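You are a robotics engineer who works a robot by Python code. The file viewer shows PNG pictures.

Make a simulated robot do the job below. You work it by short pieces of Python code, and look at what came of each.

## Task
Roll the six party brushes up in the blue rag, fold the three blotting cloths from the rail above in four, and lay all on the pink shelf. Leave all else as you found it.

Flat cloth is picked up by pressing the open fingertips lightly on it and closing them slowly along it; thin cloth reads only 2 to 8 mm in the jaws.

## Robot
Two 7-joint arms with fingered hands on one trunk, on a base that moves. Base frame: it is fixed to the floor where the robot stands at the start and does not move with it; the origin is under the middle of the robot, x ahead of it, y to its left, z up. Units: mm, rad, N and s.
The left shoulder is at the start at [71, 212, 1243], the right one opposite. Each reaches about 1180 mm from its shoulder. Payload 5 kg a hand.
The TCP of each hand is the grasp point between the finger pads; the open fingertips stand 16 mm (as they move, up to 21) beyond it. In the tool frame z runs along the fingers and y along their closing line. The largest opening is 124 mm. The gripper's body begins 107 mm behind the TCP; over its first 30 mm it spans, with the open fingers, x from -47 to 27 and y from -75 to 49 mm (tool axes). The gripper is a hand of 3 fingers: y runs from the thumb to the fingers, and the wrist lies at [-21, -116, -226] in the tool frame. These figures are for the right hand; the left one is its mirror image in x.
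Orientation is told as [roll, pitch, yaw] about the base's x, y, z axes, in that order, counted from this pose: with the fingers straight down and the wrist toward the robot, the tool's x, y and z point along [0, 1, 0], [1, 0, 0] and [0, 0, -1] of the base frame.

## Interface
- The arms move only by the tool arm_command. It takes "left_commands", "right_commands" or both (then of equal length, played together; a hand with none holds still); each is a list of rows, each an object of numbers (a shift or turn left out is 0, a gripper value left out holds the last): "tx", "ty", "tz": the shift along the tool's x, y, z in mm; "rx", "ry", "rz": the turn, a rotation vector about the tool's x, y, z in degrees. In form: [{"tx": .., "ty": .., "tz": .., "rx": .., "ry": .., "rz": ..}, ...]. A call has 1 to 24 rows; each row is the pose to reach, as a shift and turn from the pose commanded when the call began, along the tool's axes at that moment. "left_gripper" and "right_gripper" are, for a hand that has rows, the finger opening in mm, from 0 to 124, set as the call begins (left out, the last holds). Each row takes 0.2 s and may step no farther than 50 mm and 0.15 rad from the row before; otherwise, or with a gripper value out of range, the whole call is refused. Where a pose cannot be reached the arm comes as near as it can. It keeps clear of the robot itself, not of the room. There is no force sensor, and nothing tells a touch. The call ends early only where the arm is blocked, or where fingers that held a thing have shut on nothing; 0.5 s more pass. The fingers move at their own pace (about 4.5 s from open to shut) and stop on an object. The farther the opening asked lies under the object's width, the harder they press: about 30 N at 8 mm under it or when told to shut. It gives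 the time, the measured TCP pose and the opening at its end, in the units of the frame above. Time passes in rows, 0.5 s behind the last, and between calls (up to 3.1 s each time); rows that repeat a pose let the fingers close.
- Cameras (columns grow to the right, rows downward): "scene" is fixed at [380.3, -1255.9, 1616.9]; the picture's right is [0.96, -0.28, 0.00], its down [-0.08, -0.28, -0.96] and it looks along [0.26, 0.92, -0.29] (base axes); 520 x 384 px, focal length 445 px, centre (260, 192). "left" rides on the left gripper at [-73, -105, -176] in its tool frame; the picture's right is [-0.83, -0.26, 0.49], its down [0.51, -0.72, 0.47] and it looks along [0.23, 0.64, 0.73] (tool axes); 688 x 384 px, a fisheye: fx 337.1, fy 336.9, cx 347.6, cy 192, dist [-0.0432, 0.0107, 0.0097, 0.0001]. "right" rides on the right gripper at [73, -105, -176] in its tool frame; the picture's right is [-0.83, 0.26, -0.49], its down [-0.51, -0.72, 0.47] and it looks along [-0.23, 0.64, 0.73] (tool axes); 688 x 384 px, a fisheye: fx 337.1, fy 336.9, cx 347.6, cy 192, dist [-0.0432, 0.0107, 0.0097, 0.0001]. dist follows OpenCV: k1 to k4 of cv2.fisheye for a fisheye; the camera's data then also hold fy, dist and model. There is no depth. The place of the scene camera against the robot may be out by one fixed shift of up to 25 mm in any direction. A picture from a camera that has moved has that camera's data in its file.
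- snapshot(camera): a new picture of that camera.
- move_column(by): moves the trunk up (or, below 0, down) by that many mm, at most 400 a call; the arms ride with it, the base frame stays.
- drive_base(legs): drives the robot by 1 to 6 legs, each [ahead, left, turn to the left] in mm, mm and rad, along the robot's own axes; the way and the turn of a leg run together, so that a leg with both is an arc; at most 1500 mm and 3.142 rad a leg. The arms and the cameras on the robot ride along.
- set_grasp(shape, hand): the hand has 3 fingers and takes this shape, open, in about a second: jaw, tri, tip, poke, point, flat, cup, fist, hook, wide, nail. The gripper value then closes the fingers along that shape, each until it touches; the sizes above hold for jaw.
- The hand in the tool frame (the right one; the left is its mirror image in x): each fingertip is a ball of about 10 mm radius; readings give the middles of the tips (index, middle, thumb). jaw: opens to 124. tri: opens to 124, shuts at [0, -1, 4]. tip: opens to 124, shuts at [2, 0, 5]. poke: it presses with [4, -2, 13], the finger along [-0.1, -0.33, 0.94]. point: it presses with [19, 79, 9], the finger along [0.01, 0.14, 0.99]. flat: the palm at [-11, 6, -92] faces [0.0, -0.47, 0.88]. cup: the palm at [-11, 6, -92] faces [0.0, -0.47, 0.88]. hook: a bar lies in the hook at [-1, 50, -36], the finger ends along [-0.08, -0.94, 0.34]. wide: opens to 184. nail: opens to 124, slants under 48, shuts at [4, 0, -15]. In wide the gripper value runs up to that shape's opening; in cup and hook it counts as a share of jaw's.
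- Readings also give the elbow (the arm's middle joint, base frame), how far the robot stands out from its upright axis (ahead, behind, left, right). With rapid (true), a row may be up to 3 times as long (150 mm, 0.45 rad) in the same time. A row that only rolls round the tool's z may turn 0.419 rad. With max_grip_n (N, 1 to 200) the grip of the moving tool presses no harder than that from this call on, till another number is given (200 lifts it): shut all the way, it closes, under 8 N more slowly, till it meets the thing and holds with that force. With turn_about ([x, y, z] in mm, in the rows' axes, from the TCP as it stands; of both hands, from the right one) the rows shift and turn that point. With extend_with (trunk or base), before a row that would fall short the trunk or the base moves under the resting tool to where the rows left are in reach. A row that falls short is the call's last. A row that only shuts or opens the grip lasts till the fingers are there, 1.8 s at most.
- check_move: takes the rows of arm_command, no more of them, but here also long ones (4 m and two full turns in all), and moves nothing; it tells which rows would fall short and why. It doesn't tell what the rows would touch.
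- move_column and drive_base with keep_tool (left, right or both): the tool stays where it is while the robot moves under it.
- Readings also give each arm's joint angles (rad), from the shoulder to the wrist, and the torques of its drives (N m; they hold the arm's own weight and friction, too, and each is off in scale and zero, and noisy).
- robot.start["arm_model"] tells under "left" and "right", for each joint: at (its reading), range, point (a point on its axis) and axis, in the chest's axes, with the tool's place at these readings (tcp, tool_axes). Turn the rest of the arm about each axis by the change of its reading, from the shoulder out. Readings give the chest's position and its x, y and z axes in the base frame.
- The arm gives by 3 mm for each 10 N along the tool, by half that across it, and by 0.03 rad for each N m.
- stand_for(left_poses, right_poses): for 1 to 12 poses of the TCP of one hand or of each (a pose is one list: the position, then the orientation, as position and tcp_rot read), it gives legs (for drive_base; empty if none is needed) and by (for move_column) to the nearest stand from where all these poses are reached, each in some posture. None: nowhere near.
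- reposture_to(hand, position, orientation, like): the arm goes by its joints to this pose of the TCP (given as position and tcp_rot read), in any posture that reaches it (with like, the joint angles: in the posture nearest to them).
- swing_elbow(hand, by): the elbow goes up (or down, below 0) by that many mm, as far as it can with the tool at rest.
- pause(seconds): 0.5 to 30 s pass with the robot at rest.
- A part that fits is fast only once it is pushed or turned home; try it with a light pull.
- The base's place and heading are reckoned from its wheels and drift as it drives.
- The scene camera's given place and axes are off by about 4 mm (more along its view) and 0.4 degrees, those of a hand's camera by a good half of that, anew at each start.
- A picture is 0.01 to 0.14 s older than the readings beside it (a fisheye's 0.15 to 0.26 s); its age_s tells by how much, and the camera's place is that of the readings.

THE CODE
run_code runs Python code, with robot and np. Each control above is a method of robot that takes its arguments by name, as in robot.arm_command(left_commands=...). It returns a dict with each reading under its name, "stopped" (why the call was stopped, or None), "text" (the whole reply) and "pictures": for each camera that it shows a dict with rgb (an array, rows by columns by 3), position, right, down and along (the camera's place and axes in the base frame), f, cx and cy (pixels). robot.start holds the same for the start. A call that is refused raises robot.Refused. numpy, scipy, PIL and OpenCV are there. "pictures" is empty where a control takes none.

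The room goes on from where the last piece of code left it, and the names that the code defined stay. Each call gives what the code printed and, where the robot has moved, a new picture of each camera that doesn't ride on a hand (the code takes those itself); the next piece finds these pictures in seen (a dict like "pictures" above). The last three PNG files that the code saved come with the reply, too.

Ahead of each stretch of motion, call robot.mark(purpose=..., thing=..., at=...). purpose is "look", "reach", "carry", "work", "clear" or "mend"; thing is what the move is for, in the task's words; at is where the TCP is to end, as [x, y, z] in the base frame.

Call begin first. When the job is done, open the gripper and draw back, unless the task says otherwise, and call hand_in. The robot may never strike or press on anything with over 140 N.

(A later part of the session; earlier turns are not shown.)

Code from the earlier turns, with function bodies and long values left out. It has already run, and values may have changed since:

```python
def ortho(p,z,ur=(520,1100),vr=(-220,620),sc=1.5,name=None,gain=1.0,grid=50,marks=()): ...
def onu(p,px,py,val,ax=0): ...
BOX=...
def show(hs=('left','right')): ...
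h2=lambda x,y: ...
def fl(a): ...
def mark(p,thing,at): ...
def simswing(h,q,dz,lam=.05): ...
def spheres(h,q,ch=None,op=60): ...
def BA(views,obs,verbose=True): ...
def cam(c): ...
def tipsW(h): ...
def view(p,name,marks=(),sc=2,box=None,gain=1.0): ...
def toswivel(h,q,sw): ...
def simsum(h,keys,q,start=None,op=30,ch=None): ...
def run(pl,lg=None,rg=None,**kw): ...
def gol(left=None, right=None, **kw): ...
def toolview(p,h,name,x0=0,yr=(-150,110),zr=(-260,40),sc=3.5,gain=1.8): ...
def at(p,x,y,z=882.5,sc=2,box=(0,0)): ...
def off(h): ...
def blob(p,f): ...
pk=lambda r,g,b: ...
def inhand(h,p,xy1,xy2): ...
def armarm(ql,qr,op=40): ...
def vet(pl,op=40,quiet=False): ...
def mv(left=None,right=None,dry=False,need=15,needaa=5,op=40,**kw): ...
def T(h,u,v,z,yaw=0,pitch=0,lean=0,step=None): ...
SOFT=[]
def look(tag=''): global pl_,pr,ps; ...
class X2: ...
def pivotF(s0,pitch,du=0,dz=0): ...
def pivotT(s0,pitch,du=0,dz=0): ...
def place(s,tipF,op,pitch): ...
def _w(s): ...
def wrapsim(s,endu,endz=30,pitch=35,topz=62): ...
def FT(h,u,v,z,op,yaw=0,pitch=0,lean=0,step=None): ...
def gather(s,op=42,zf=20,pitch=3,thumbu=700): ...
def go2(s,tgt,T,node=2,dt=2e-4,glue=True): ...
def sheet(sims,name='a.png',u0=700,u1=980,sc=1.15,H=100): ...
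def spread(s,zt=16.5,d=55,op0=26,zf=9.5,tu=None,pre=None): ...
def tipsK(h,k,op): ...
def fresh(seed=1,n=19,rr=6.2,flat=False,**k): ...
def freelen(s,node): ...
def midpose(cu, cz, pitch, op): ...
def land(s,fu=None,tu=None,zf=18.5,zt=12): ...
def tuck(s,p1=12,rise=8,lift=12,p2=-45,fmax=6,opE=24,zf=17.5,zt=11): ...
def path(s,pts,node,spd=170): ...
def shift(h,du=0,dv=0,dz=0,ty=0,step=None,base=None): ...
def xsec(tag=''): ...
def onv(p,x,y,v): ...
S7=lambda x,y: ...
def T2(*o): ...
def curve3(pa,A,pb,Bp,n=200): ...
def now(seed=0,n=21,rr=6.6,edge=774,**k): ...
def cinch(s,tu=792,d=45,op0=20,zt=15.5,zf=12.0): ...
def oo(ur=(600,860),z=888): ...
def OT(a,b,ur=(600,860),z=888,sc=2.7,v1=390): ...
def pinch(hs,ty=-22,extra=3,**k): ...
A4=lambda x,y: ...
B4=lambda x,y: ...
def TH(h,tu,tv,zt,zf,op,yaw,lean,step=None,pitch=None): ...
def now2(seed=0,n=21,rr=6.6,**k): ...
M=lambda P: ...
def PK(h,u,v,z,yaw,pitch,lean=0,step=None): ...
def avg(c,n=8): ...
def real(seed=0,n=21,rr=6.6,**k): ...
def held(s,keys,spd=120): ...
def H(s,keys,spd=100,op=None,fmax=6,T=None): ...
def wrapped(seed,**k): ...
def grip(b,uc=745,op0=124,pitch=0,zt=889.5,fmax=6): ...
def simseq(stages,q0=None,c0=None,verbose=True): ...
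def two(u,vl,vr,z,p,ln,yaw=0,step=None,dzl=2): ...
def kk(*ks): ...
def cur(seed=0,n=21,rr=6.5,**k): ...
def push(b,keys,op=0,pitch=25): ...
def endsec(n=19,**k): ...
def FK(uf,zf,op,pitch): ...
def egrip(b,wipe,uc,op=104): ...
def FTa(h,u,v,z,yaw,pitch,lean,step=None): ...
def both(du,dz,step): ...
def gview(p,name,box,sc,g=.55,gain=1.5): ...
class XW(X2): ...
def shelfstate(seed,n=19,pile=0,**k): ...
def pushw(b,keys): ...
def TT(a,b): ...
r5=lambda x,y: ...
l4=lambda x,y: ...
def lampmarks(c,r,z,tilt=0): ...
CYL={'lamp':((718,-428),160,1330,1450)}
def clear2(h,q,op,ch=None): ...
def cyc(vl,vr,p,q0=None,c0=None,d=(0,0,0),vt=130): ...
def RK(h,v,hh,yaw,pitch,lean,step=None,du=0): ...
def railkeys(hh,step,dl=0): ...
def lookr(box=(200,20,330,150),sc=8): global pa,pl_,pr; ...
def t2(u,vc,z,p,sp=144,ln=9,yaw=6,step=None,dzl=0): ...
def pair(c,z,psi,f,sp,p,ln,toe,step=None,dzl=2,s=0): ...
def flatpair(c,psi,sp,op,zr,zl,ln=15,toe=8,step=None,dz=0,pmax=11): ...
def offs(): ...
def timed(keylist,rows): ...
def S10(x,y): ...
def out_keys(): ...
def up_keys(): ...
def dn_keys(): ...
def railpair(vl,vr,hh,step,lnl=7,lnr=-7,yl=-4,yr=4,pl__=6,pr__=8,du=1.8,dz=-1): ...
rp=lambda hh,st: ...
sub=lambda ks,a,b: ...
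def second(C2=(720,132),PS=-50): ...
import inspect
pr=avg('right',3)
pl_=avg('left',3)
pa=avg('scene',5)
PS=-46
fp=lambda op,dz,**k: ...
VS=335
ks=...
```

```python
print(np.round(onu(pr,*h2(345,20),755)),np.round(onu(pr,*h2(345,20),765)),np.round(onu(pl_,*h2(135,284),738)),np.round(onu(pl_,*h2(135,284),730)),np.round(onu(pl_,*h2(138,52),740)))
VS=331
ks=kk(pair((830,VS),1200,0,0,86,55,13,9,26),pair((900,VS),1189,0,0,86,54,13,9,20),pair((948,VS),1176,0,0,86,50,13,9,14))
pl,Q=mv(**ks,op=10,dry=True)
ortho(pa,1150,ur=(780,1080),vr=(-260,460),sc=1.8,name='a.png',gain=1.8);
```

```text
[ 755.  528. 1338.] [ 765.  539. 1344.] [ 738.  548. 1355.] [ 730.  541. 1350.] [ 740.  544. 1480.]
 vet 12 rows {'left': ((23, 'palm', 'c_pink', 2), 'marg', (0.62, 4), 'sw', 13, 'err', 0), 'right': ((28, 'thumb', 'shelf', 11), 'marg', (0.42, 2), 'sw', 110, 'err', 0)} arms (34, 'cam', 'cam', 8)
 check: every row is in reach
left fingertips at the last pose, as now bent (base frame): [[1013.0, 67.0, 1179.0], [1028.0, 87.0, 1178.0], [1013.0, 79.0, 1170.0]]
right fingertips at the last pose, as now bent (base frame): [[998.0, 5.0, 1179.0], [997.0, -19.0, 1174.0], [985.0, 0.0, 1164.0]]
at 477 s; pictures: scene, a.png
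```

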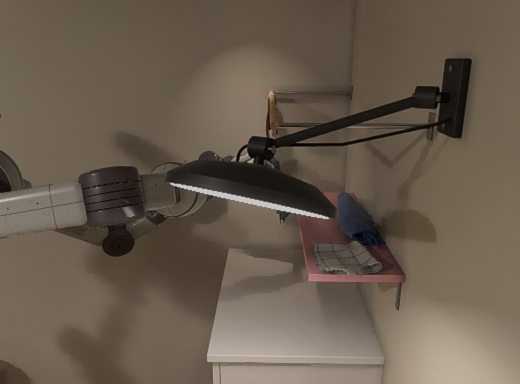

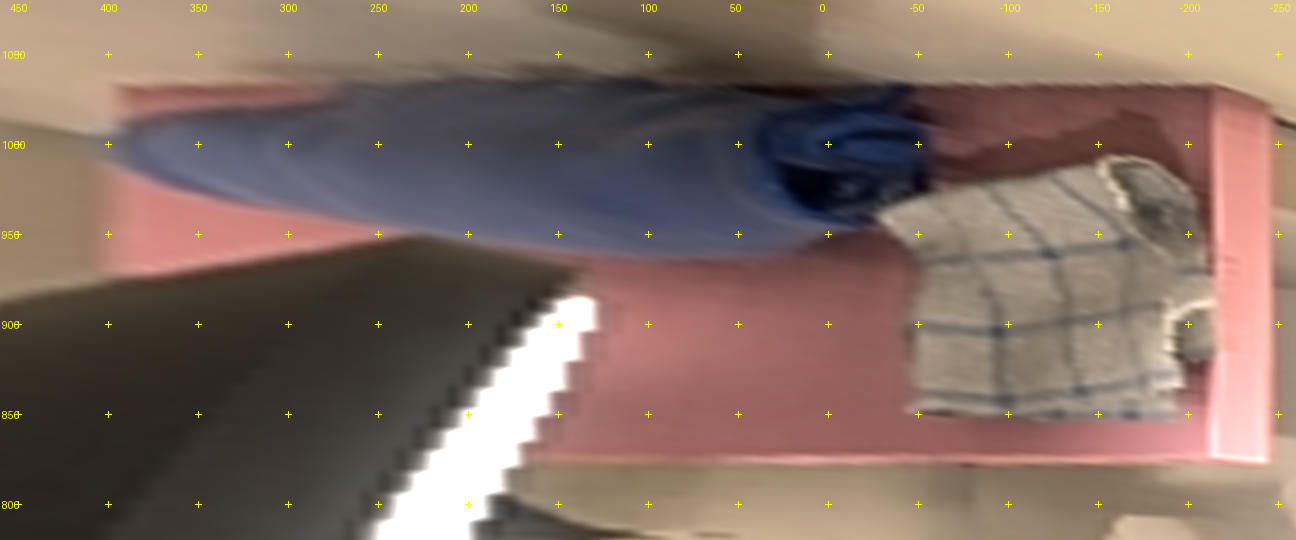

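```python
mark('carry','grey blotting cloth',(948,VS,1176))
r=mv(**ks,op=10)
show();lookr((280,170,410,290),8)
```

```text
vet 12 rows {'left': ((23, 'palm', 'c_pink', 2), 'marg', (0.62, 4), 'sw', 13, 'err', 0), 'right': ((28, 'thumb', 'shelf', 11), 'marg', (0.42, 2), 'sw', 110, 'err', 0)} arms (34, 'cam', 'cam', 8)
 off right [-2.1 -0.4  0.7]
left tcp [ 946.7  373.  1179. ] ypl [-8.9 50.  13.3] w 0.0 q [ 1.7   0.24 -0.15  0.66  1.34 -0.7  -0.87] sw 13 elb [ 311.  356. 1124.] (33, 'thumb', 'shelf')
right tcp [ 945.9  287.6 1176.7] ypl [  9.   50.1 -13.3] w 0.0 q [ 2.14  0.02 -1.89  0.79  0.12 -0.56  1.94] sw 109 elb [ 422. -142. 1280.] (30, 'knuckle', 'roll')
t 480.6 stopped None base [-155.2, 0.5, -0.132] chest [-105.9, -7.2, 1253.0] [-438.0, 126.0]
at 481 s; pictures: scene, a.png, b.png, c.png
```

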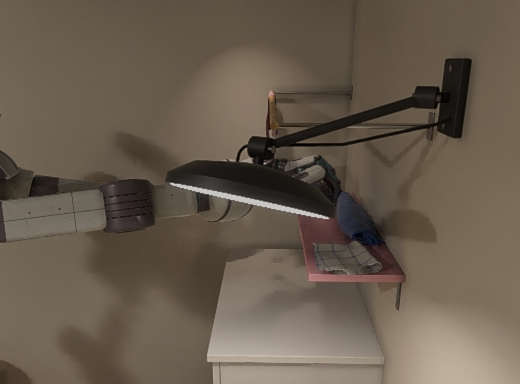

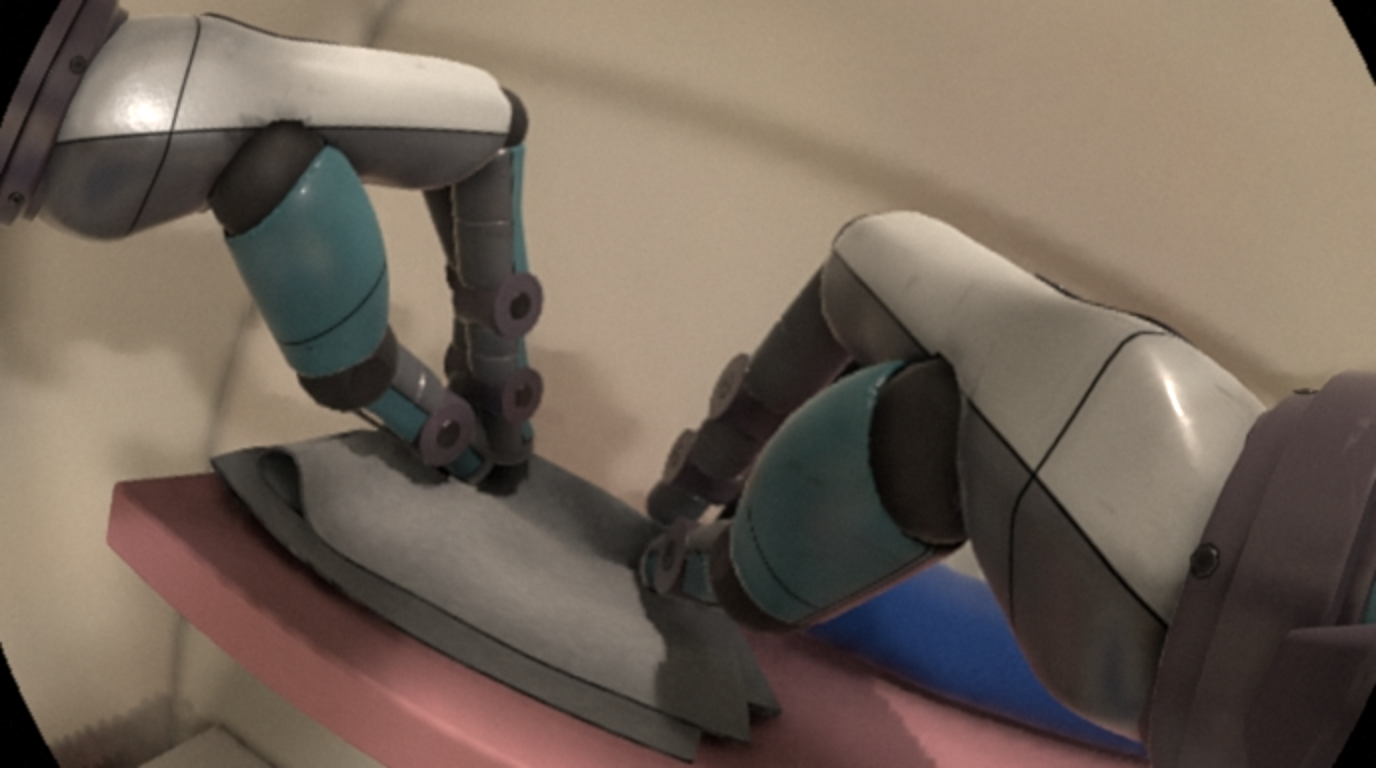

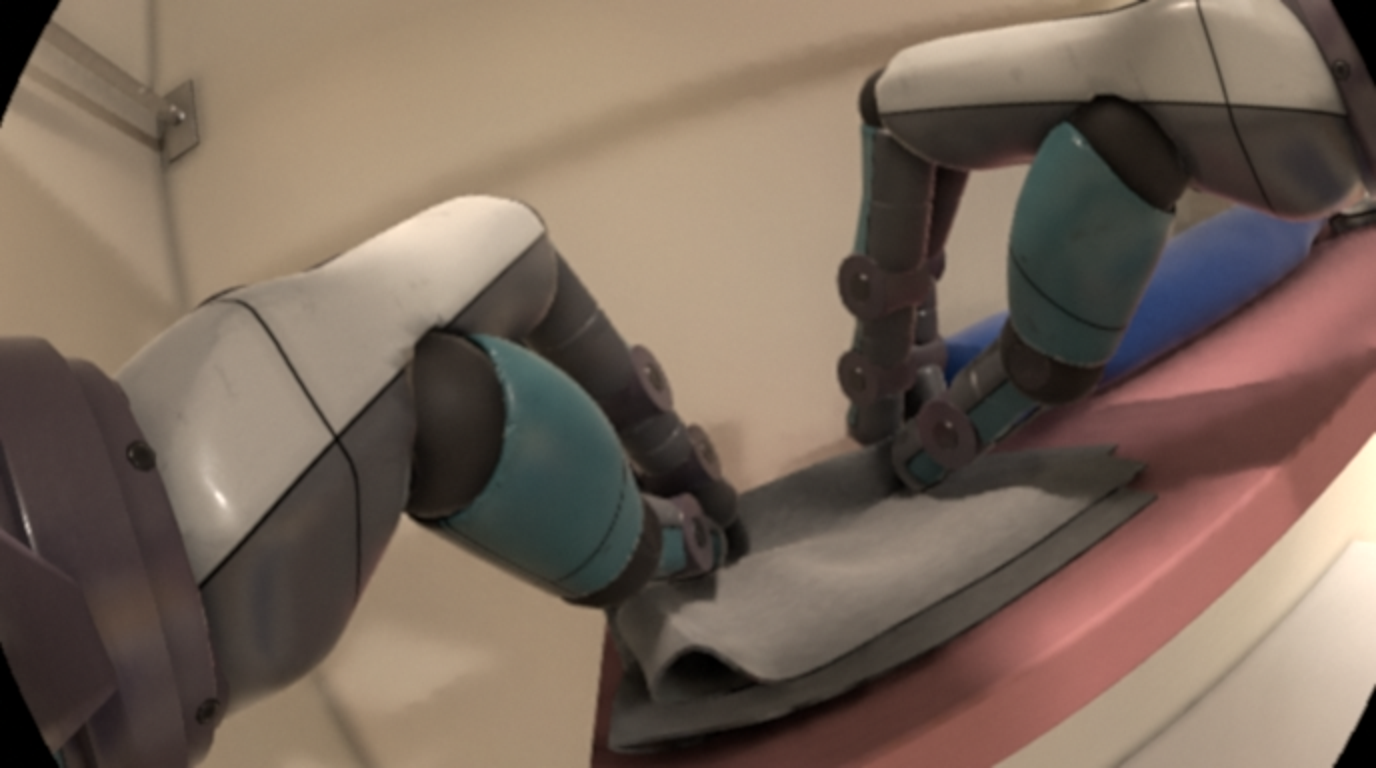

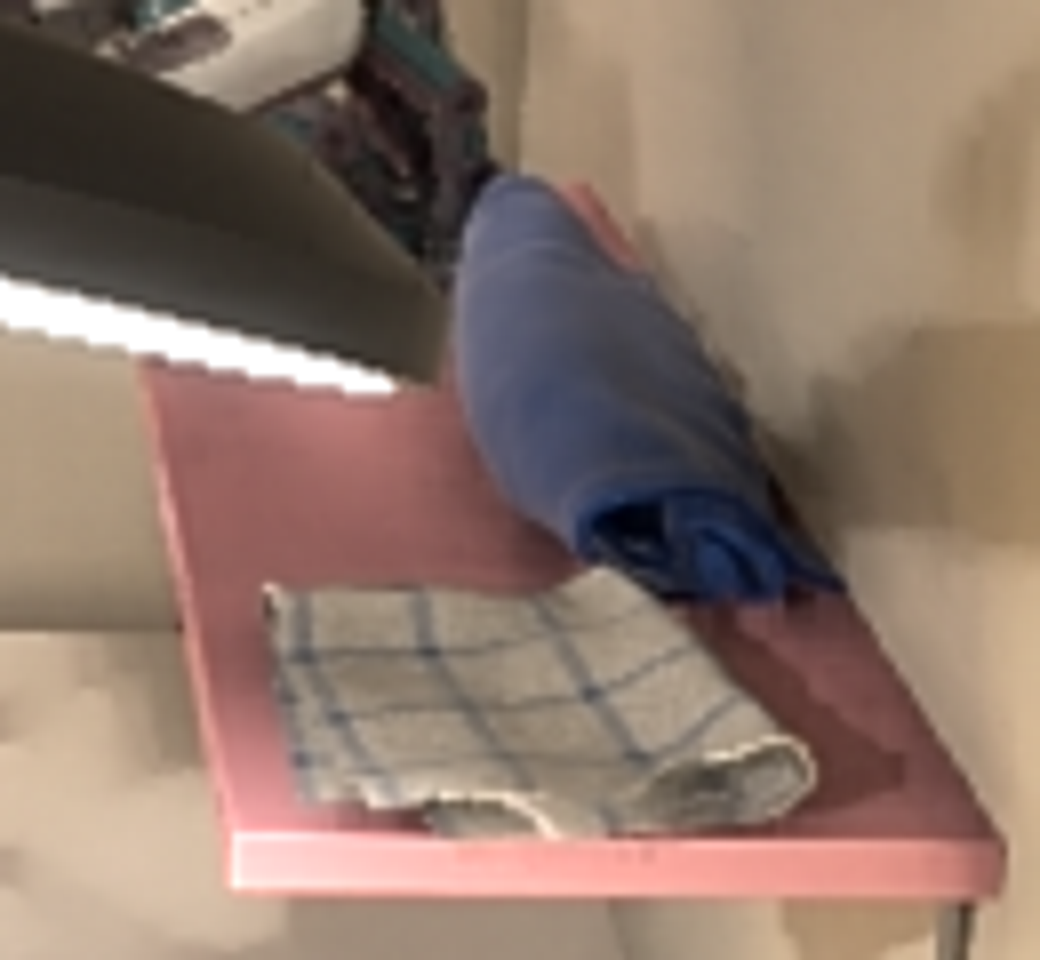

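```python
print('botleft',TT((212,459),(612,749)))
print('r1',TT((690,759),(1157,497)));print('r2',TT((748,741),(1146,464)));print('r3',TT((780,712),(1116,447)))
for q in [(592,760),(600,680),(607,625)]: print('edge L',np.round(onu(pl_,*h2(*q),1144,2)))
for q in [(116,484),(210,474)]: print('edge R',np.round(onu(pr,*h2(*q),1144,2)))
view(pl_,'a.png',sc=4,box=(280,190,620,384),gain=1.7);view(pr,'b.png',sc=4,box=(40,190,420,384),gain=1.7)
```

```text
botleft (array([ 861.,  408., 1153.]), array([0., 0.]))
r1 (array([ 857.,  268., 1148.]), array([0.3, 0.3]))
r2 (array([ 872.,  256., 1151.]), array([0., 0.]))
r3 (array([ 894.,  248., 1151.]), array([0., 0.]))
edge L [ 877.  418. 1144.]
edge L [ 929.  418. 1144.]
edge L [ 984.  418. 1144.]
edge R [ 834.  416. 1144.]
edge R [ 870.  416. 1144.]
at 481 s; pictures: a.png, b.png
```

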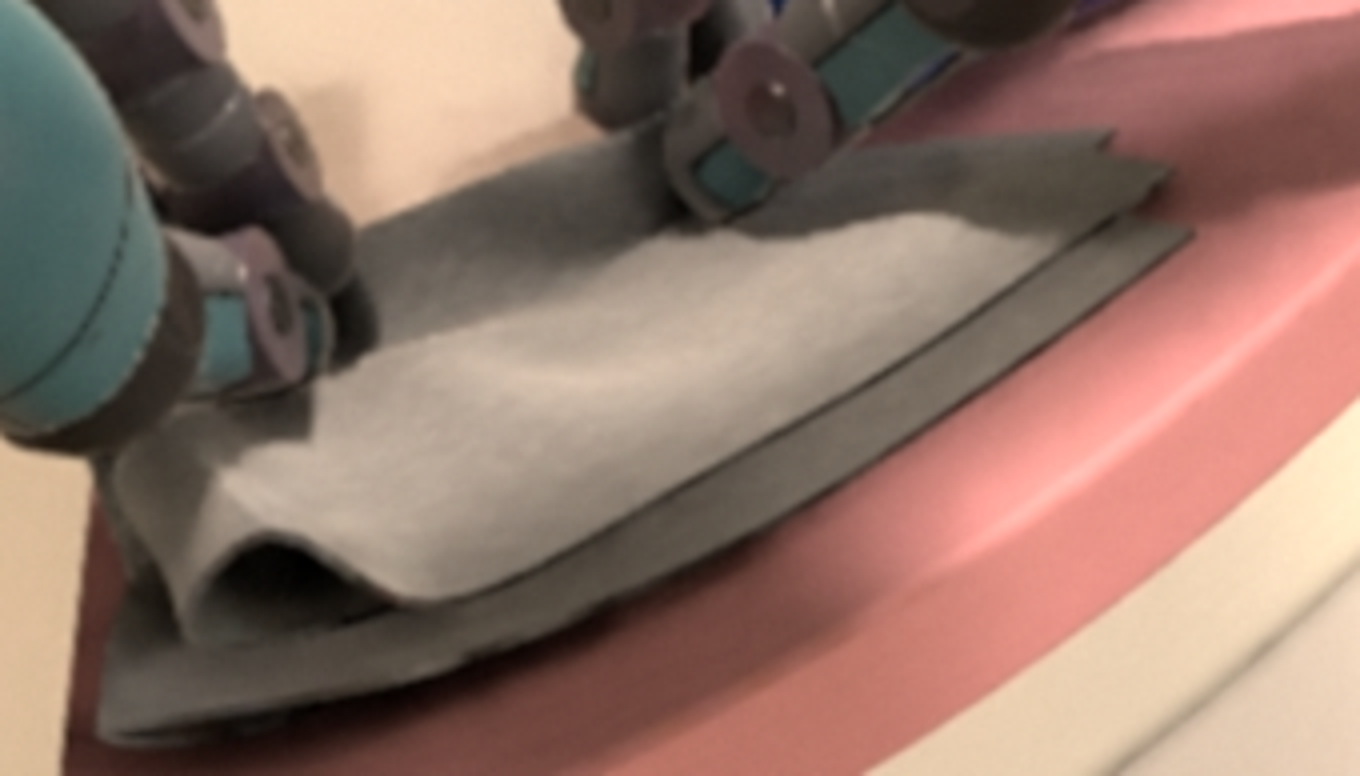

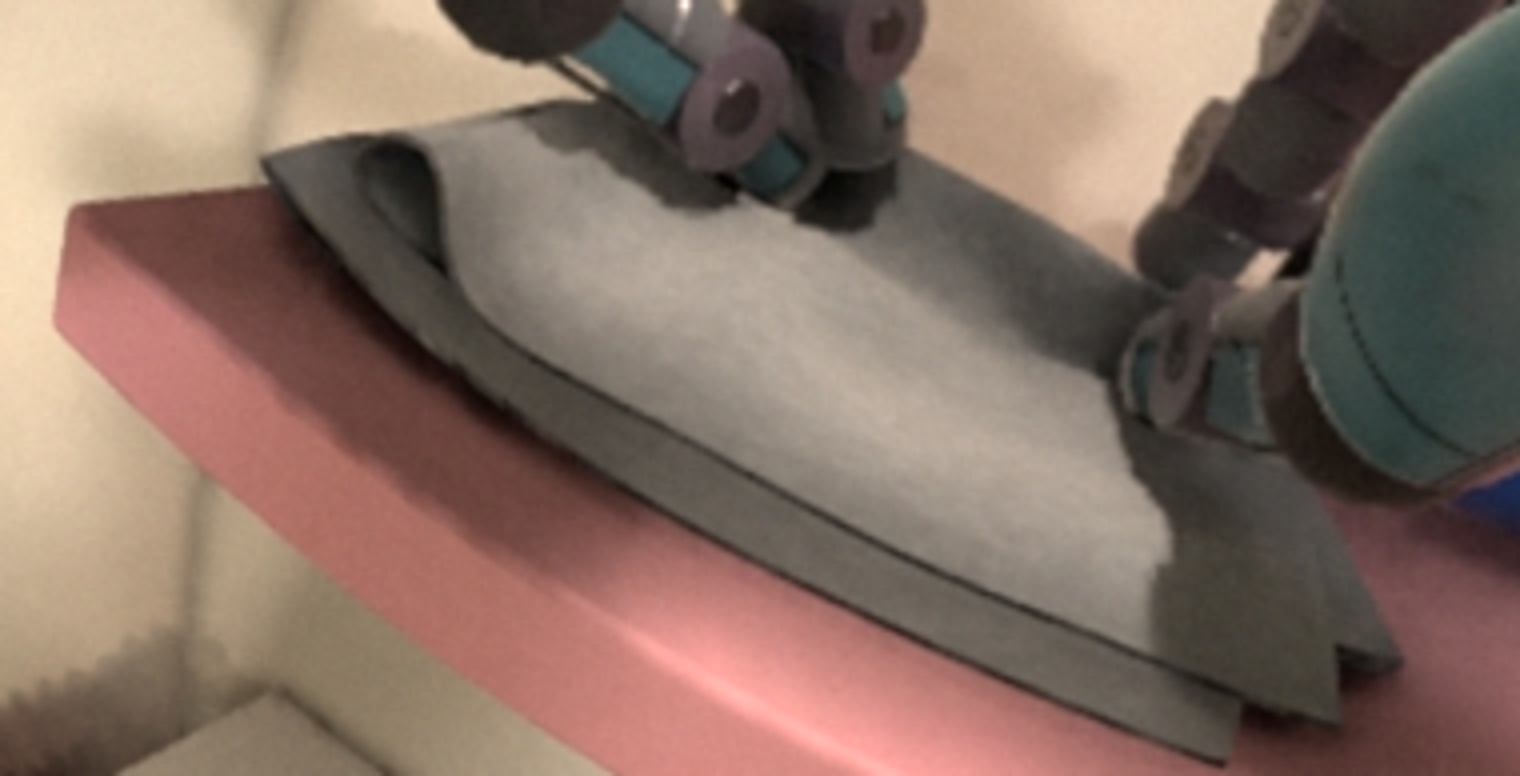

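```python
ks=kk(pair((956,VS),1183,0,0,86,50,13,9,2.6),pair((961,VS),1206,0,0,86,54,13,9,9),pair((890,VS),1214,0,0,86,60,13,9,26))
pl,Q=mv(**ks,op=36,dry=True,smooth=1)
```

```text
vet 11 rows {'left': ((25, 'thumb', 'shelf', 0), 'marg', (0.53, 4), 'sw', 13, 'err', 0), 'right': ((23, 'thumb', 'shelf', 0), 'marg', (0.4, 2), 'sw', 107, 'err', 0)} arms (34, 'cam', 'cam', 0)
 check: every row is in reach
left fingertips at the last pose, as now bent (base frame): [[958.0, 84.0, 1218.0], [974.0, 103.0, 1217.0], [959.0, 95.0, 1208.0]]
right fingertips at the last pose, as now bent (base frame): [[942.0, 22.0, 1218.0], [942.0, -2.0, 1214.0], [932.0, 16.0, 1201.0]]
at 481 s; pictures: scene
```

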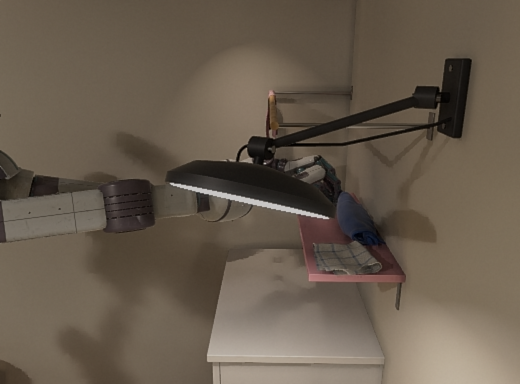

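```python
mark('clear','grey blotting cloth',(890,VS,1214))
r=mv(**ks,op=36,smooth=1,lg=36,rg=36)
show();lookr((280,170,410,290),8)
```

```text
vet 11 rows {'left': ((25, 'thumb', 'shelf', 0), 'marg', (0.53, 4), 'sw', 13, 'err', 0), 'right': ((23, 'thumb', 'shelf', 0), 'marg', (0.4, 2), 'sw', 107, 'err', 0)} arms (34, 'cam', 'cam', 0)
 off left [-2.  -1.4  1.6]
 off right [-1.6 -0.2  0.8]
left tcp [ 888.   372.6 1217.6] ypl [-8.9 59.9 13.1] w 35.8 q [ 1.51  0.29 -0.09  1.04  1.34 -0.67 -0.78] sw 13 elb [ 270.  373. 1041.] (26, 'palm', 'c_pink')
right tcp [ 888.4  287.8 1214.8] ypl [  9.2  60.1 -12.9] w 35.5 q [ 2.18  0.13 -1.88  1.1  -0.12 -0.82  2.09] sw 108 elb [ 427. -191. 1299.] (49, 'thumb', 'shelf')
t 483.9 stopped None base [-155.1, 0.5, -0.132] chest [-105.5, -7.3, 1253.1] [-438.0, 126.0]
at 484 s; pictures: scene, a.png, b.png, c.png
```

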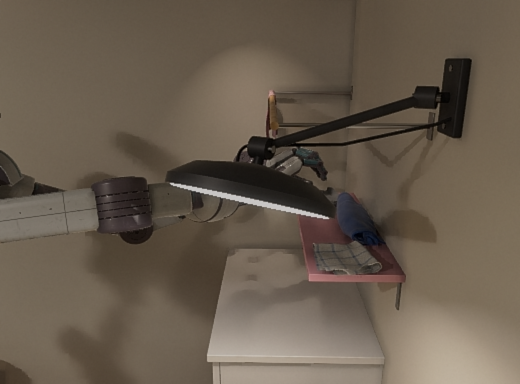

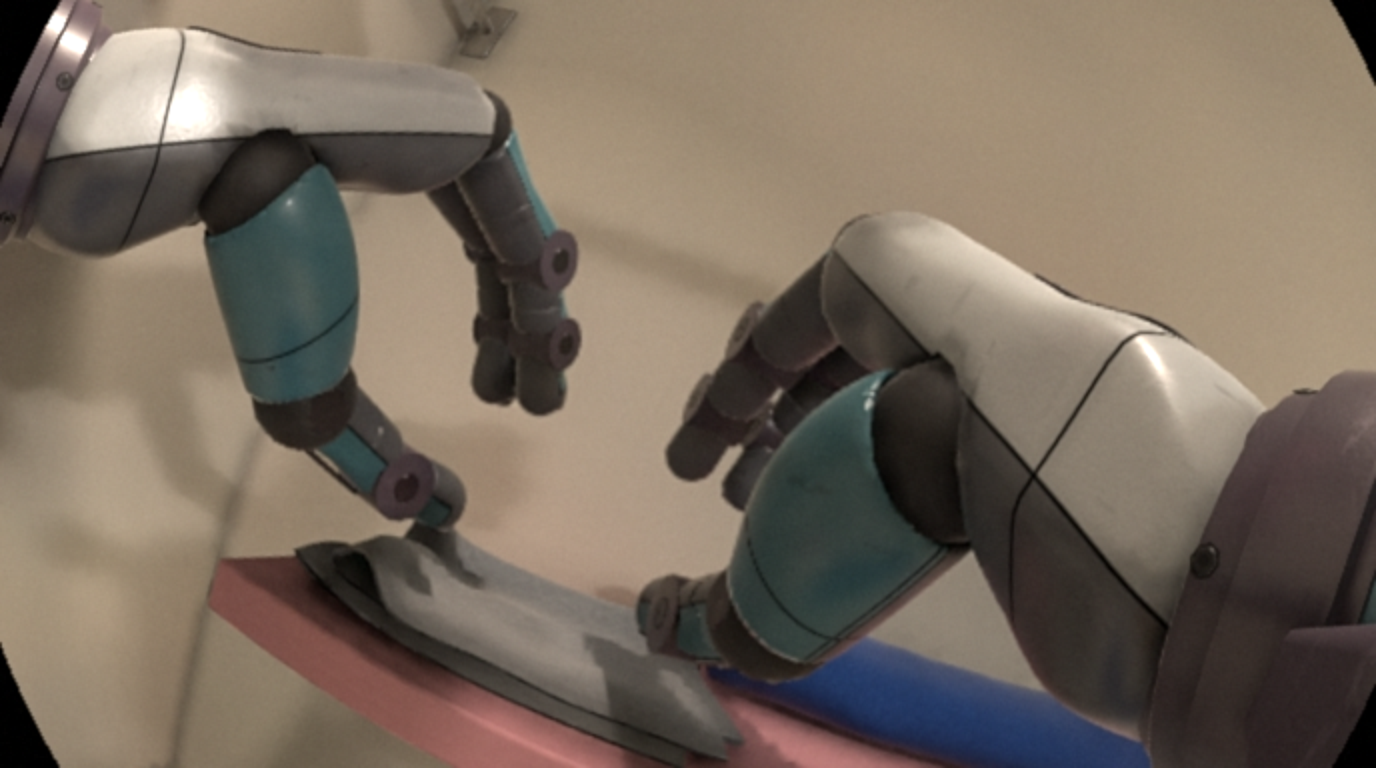

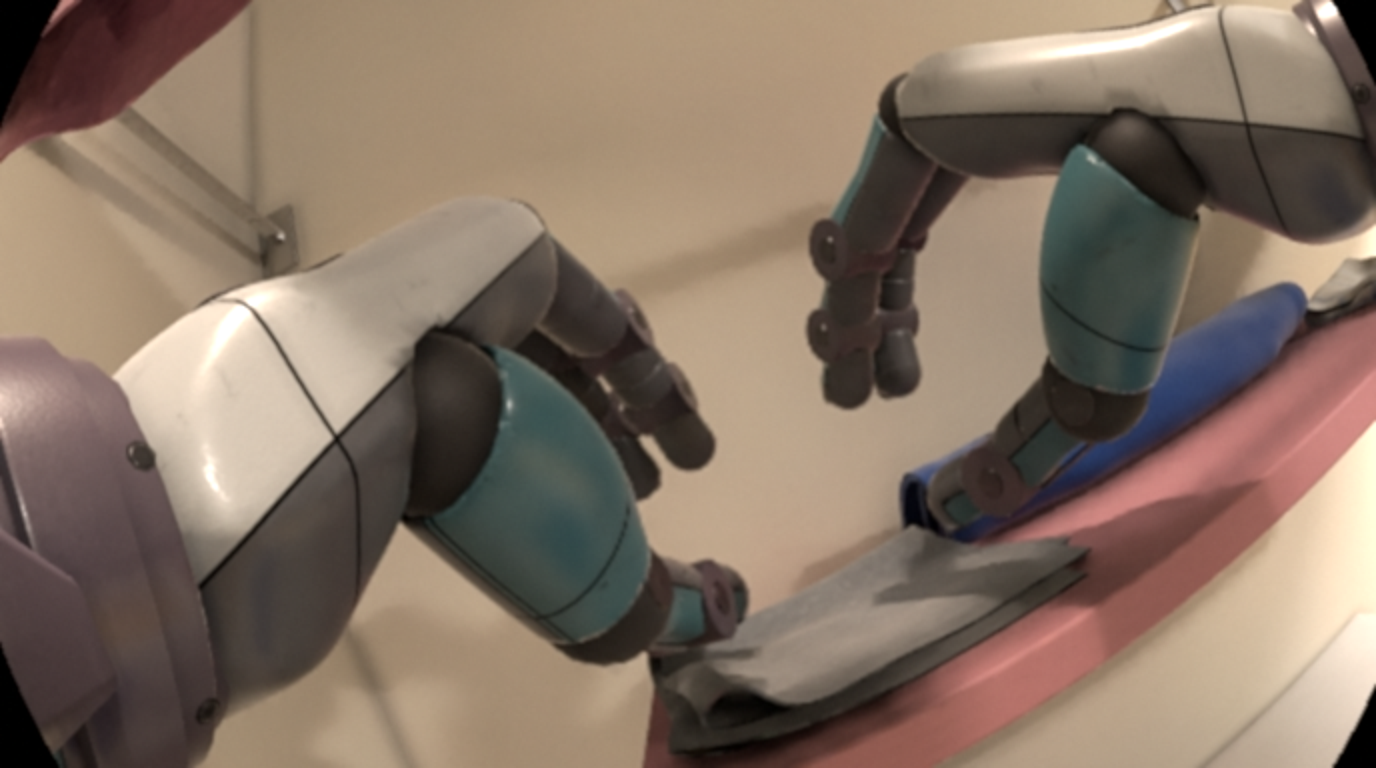

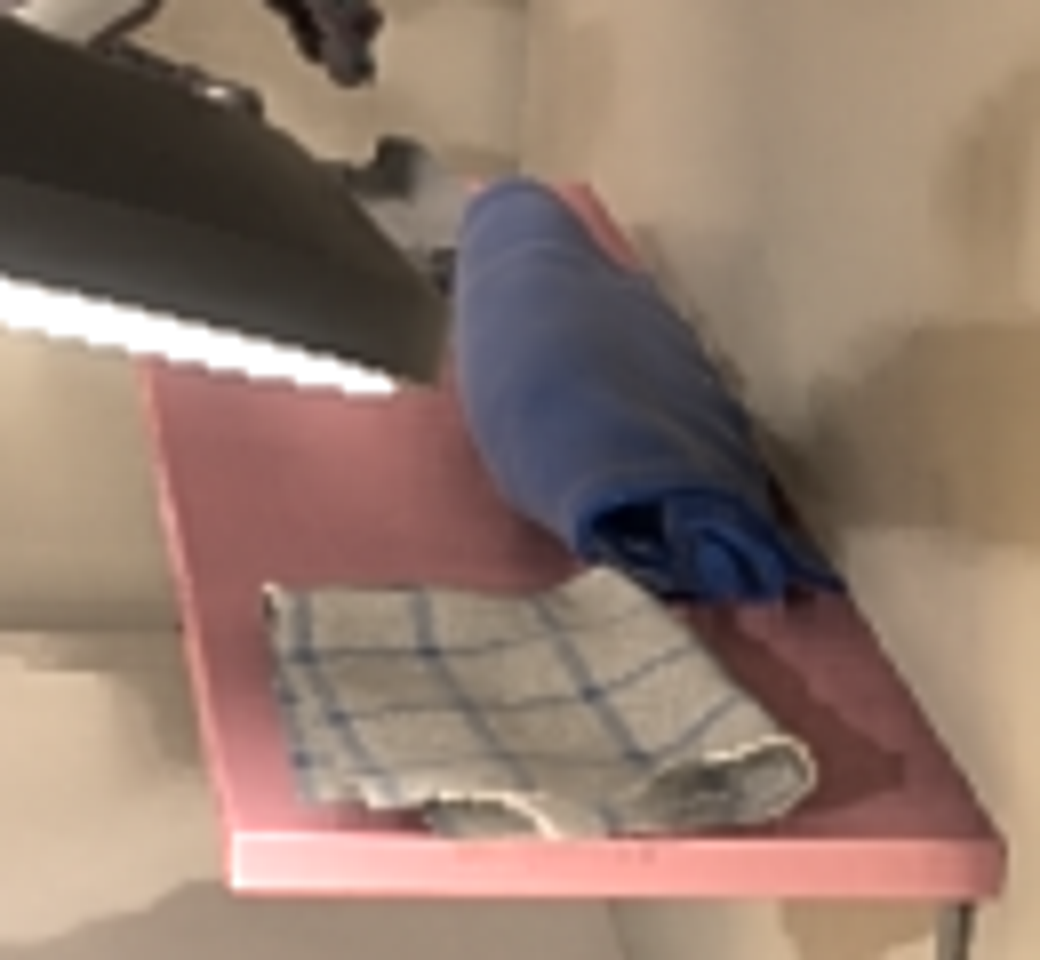

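```python
print(SOFT,CYL)
ortho(pr,1146,ur=(800,1060),vr=(-100,440),sc=2.4,name='a.png',gain=1.6);ortho(pl_,1146,ur=(800,1060),vr=(-100,440),sc=2.4,name='b.png',gain=1.6);
view(pa,'c.png',sc=14,box=(325,185,400,260),gain=2.4)
```

```text
['rail', 'c_pink', 'pk1', 'roll'] {'lamp': ((718, -428), 160, 1330, 1450)}
at 484 s; pictures: a.png, b.png, c.png
```

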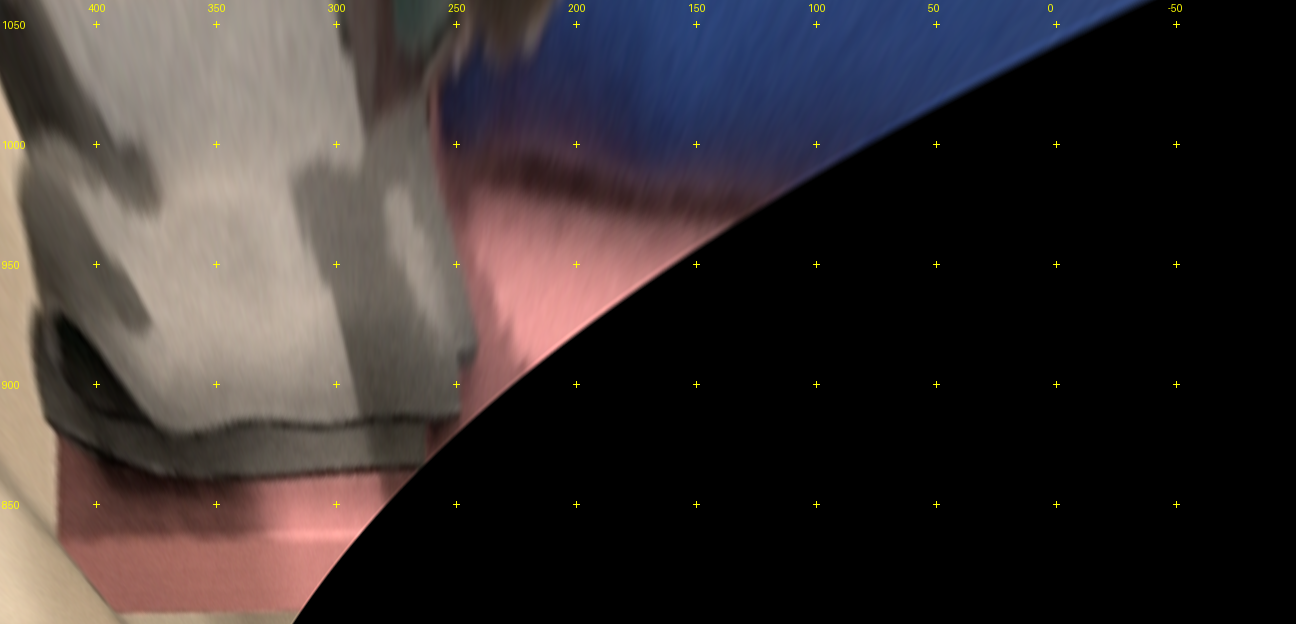

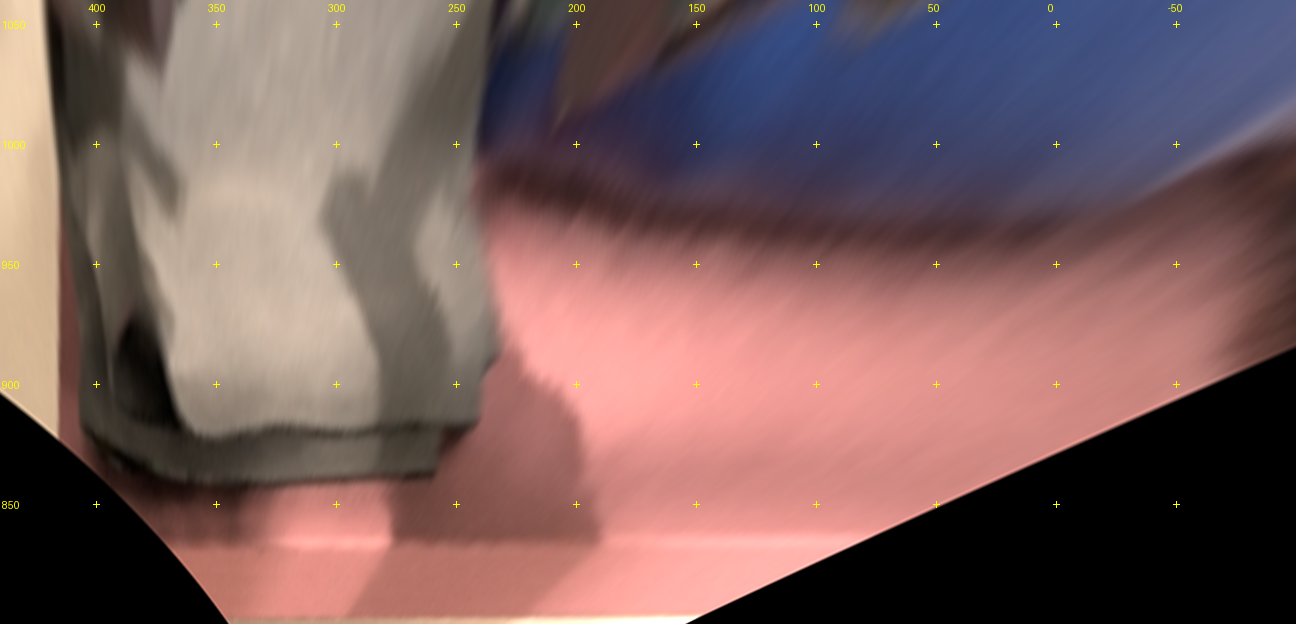

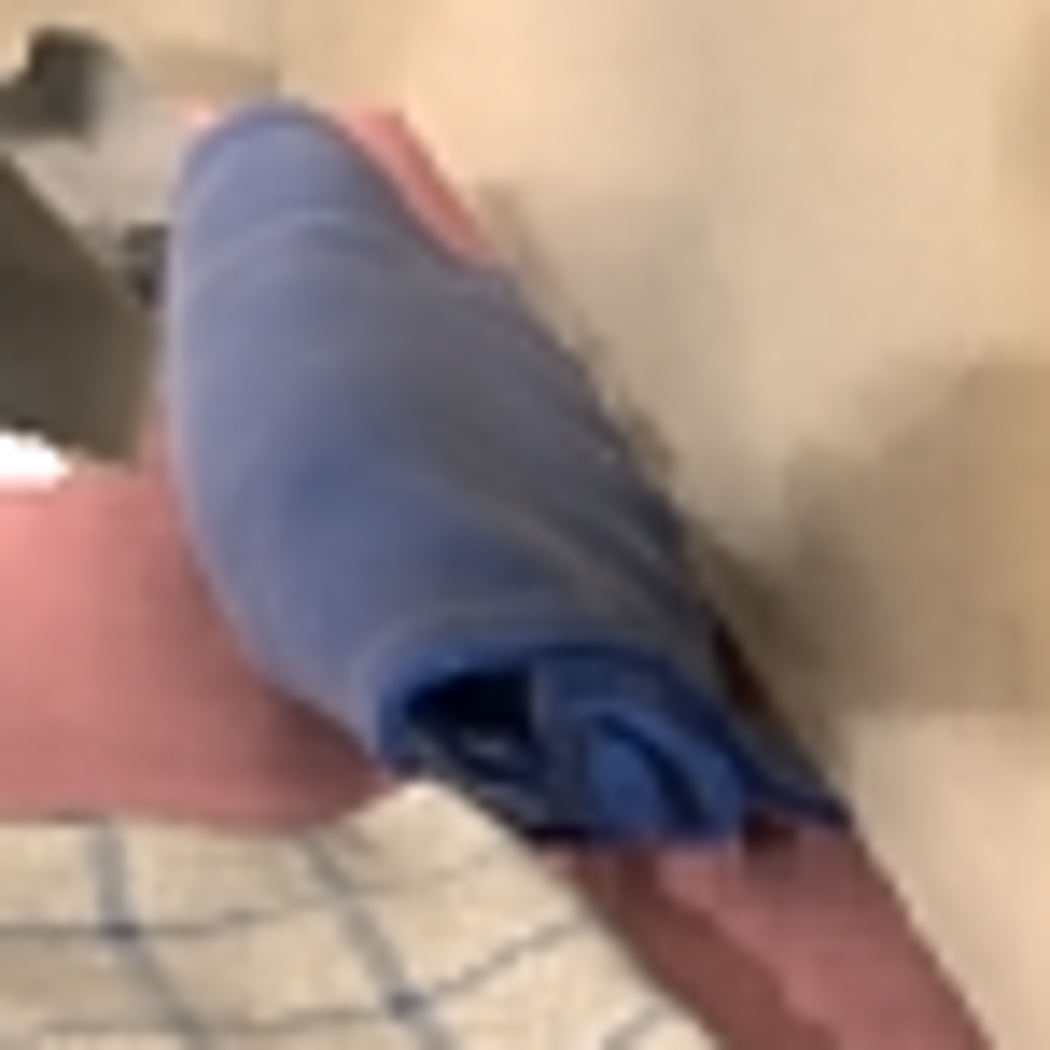

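```python
BOX['pk2']=([855,246,1144],[975,410,1172]);SOFT.append('pk2')
def thp(u,z,p=50,step=None,vl=158,vr=52,op=54): return TH('left',u,vl,z+2,0,op,-7,11,step,pitch=p),TH('right',u,vr,z,0,op,7,-11,step,pitch=p)
ks=kk(pair((875,270),1226,0,0,92,58,13,9),pair((890,140),1222,0,0,104,53,11,7),thp(903,1168,50,22),thp(922,1159.5,50,12))
pl,Q=mv(**ks,op=54,dry=True)
simseq([(ks,54,(0,0,0)),(kk(thp(953,1159.5)),54,(0,0,0))]);
```

```text
vet 11 rows {'left': ((10, 'palm', 'c_pink', 2), 'marg', (0.45, 2), 'sw', 14, 'err', 0), 'right': ((32, 'thumb', 'shelf', 10), 'marg', (0.56, 2), 'sw', 109, 'err', 0)} arms (22, 'cam', 'cam', 7)
 check: every row is in reach
left fingertips at the last pose, as now bent (base frame): [[960.0, -146.0, 1212.0], [974.0, -126.0, 1210.0], [931.0, -124.0, 1169.0]]
right fingertips at the last pose, as now bent (base frame): [[938.0, -220.0, 1210.0], [937.0, -245.0, 1207.0], [901.0, -223.0, 1166.0]]
   left 13 (9, 'palm', 'c_pink', 2) marg (0.45, 2) sw 14 err 0 [ 1.55  0.05 -0.25  1.05  0.67 -0.61 -0.21]
   right 13 (32, 'thumb', 'shelf', 12) marg (0.56, 2) sw 109 err 0 [ 2.25  0.47 -1.95  1.26  0.06 -0.64  1.99]
   arms (22, 'cam', 'cam')
   left 3 (34, 'thumb', 'shelf', 0) marg (0.43, 2) sw 15 err 0 [ 1.63  0.03 -0.27  0.88  0.76 -0.54 -0.31]
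   right 3 (32, 'thumb', 'shelf', 0) marg (0.61, 3) sw 110 err 0 [ 2.23  0.42 -1.95  1.13  0.06 -0.56  1.99]
   arms (22, 'cam', 'cam')
at 484 s; pictures: scene
```

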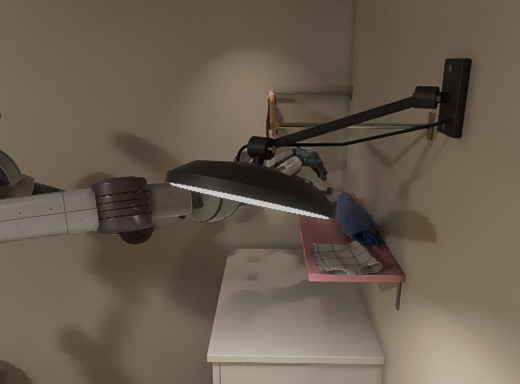

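```python
ks=kk(pair((880,255),1216,0,0,92,62,13,9),pair((893,140),1214,0,0,104,55,11,7),thp(903,1168,50,22),thp(922,1159.5,50,12))
mark('reach','blue rag roll',(946,105,1190))
r=mv(**ks,op=54,lg=54,rg=54)
show();lookr((280,170,410,290),8)
```

```text
vet 11 rows {'left': ((22, 'palm', 'c_pink', 3), 'marg', (0.43, 2), 'sw', 11, 'err', 0), 'right': ((32, 'thumb', 'shelf', 10), 'marg', (0.56, 2), 'sw', 110, 'err', 0)} arms (22, 'cam', 'cam', 7)
 off left [-1.5 -1.1  1.6]
left tcp [ 942.   154.9 1193.6] ypl [-7.  50.1 11.1] w 51.3 q [ 1.59  0.16 -0.46  1.06  0.72 -0.53 -0.03] sw 28 elb [ 310.  306. 1066.] (36, 'thumb', 'shelf')
right tcp [ 942.1   53.7 1190.9] ypl [  7.1  50.1 -11.1] w 52.0 q [ 2.25  0.47 -1.95  1.27  0.05 -0.64  1.99] sw 109 elb [ 414. -357. 1323.] (33, 'thumb', 'shelf')
t 486.5 stopped None base [-155.2, 0.5, -0.132] chest [-105.6, -7.5, 1252.7] [-438.0, 126.0]
at 487 s; pictures: scene, a.png, b.png, c.png
```

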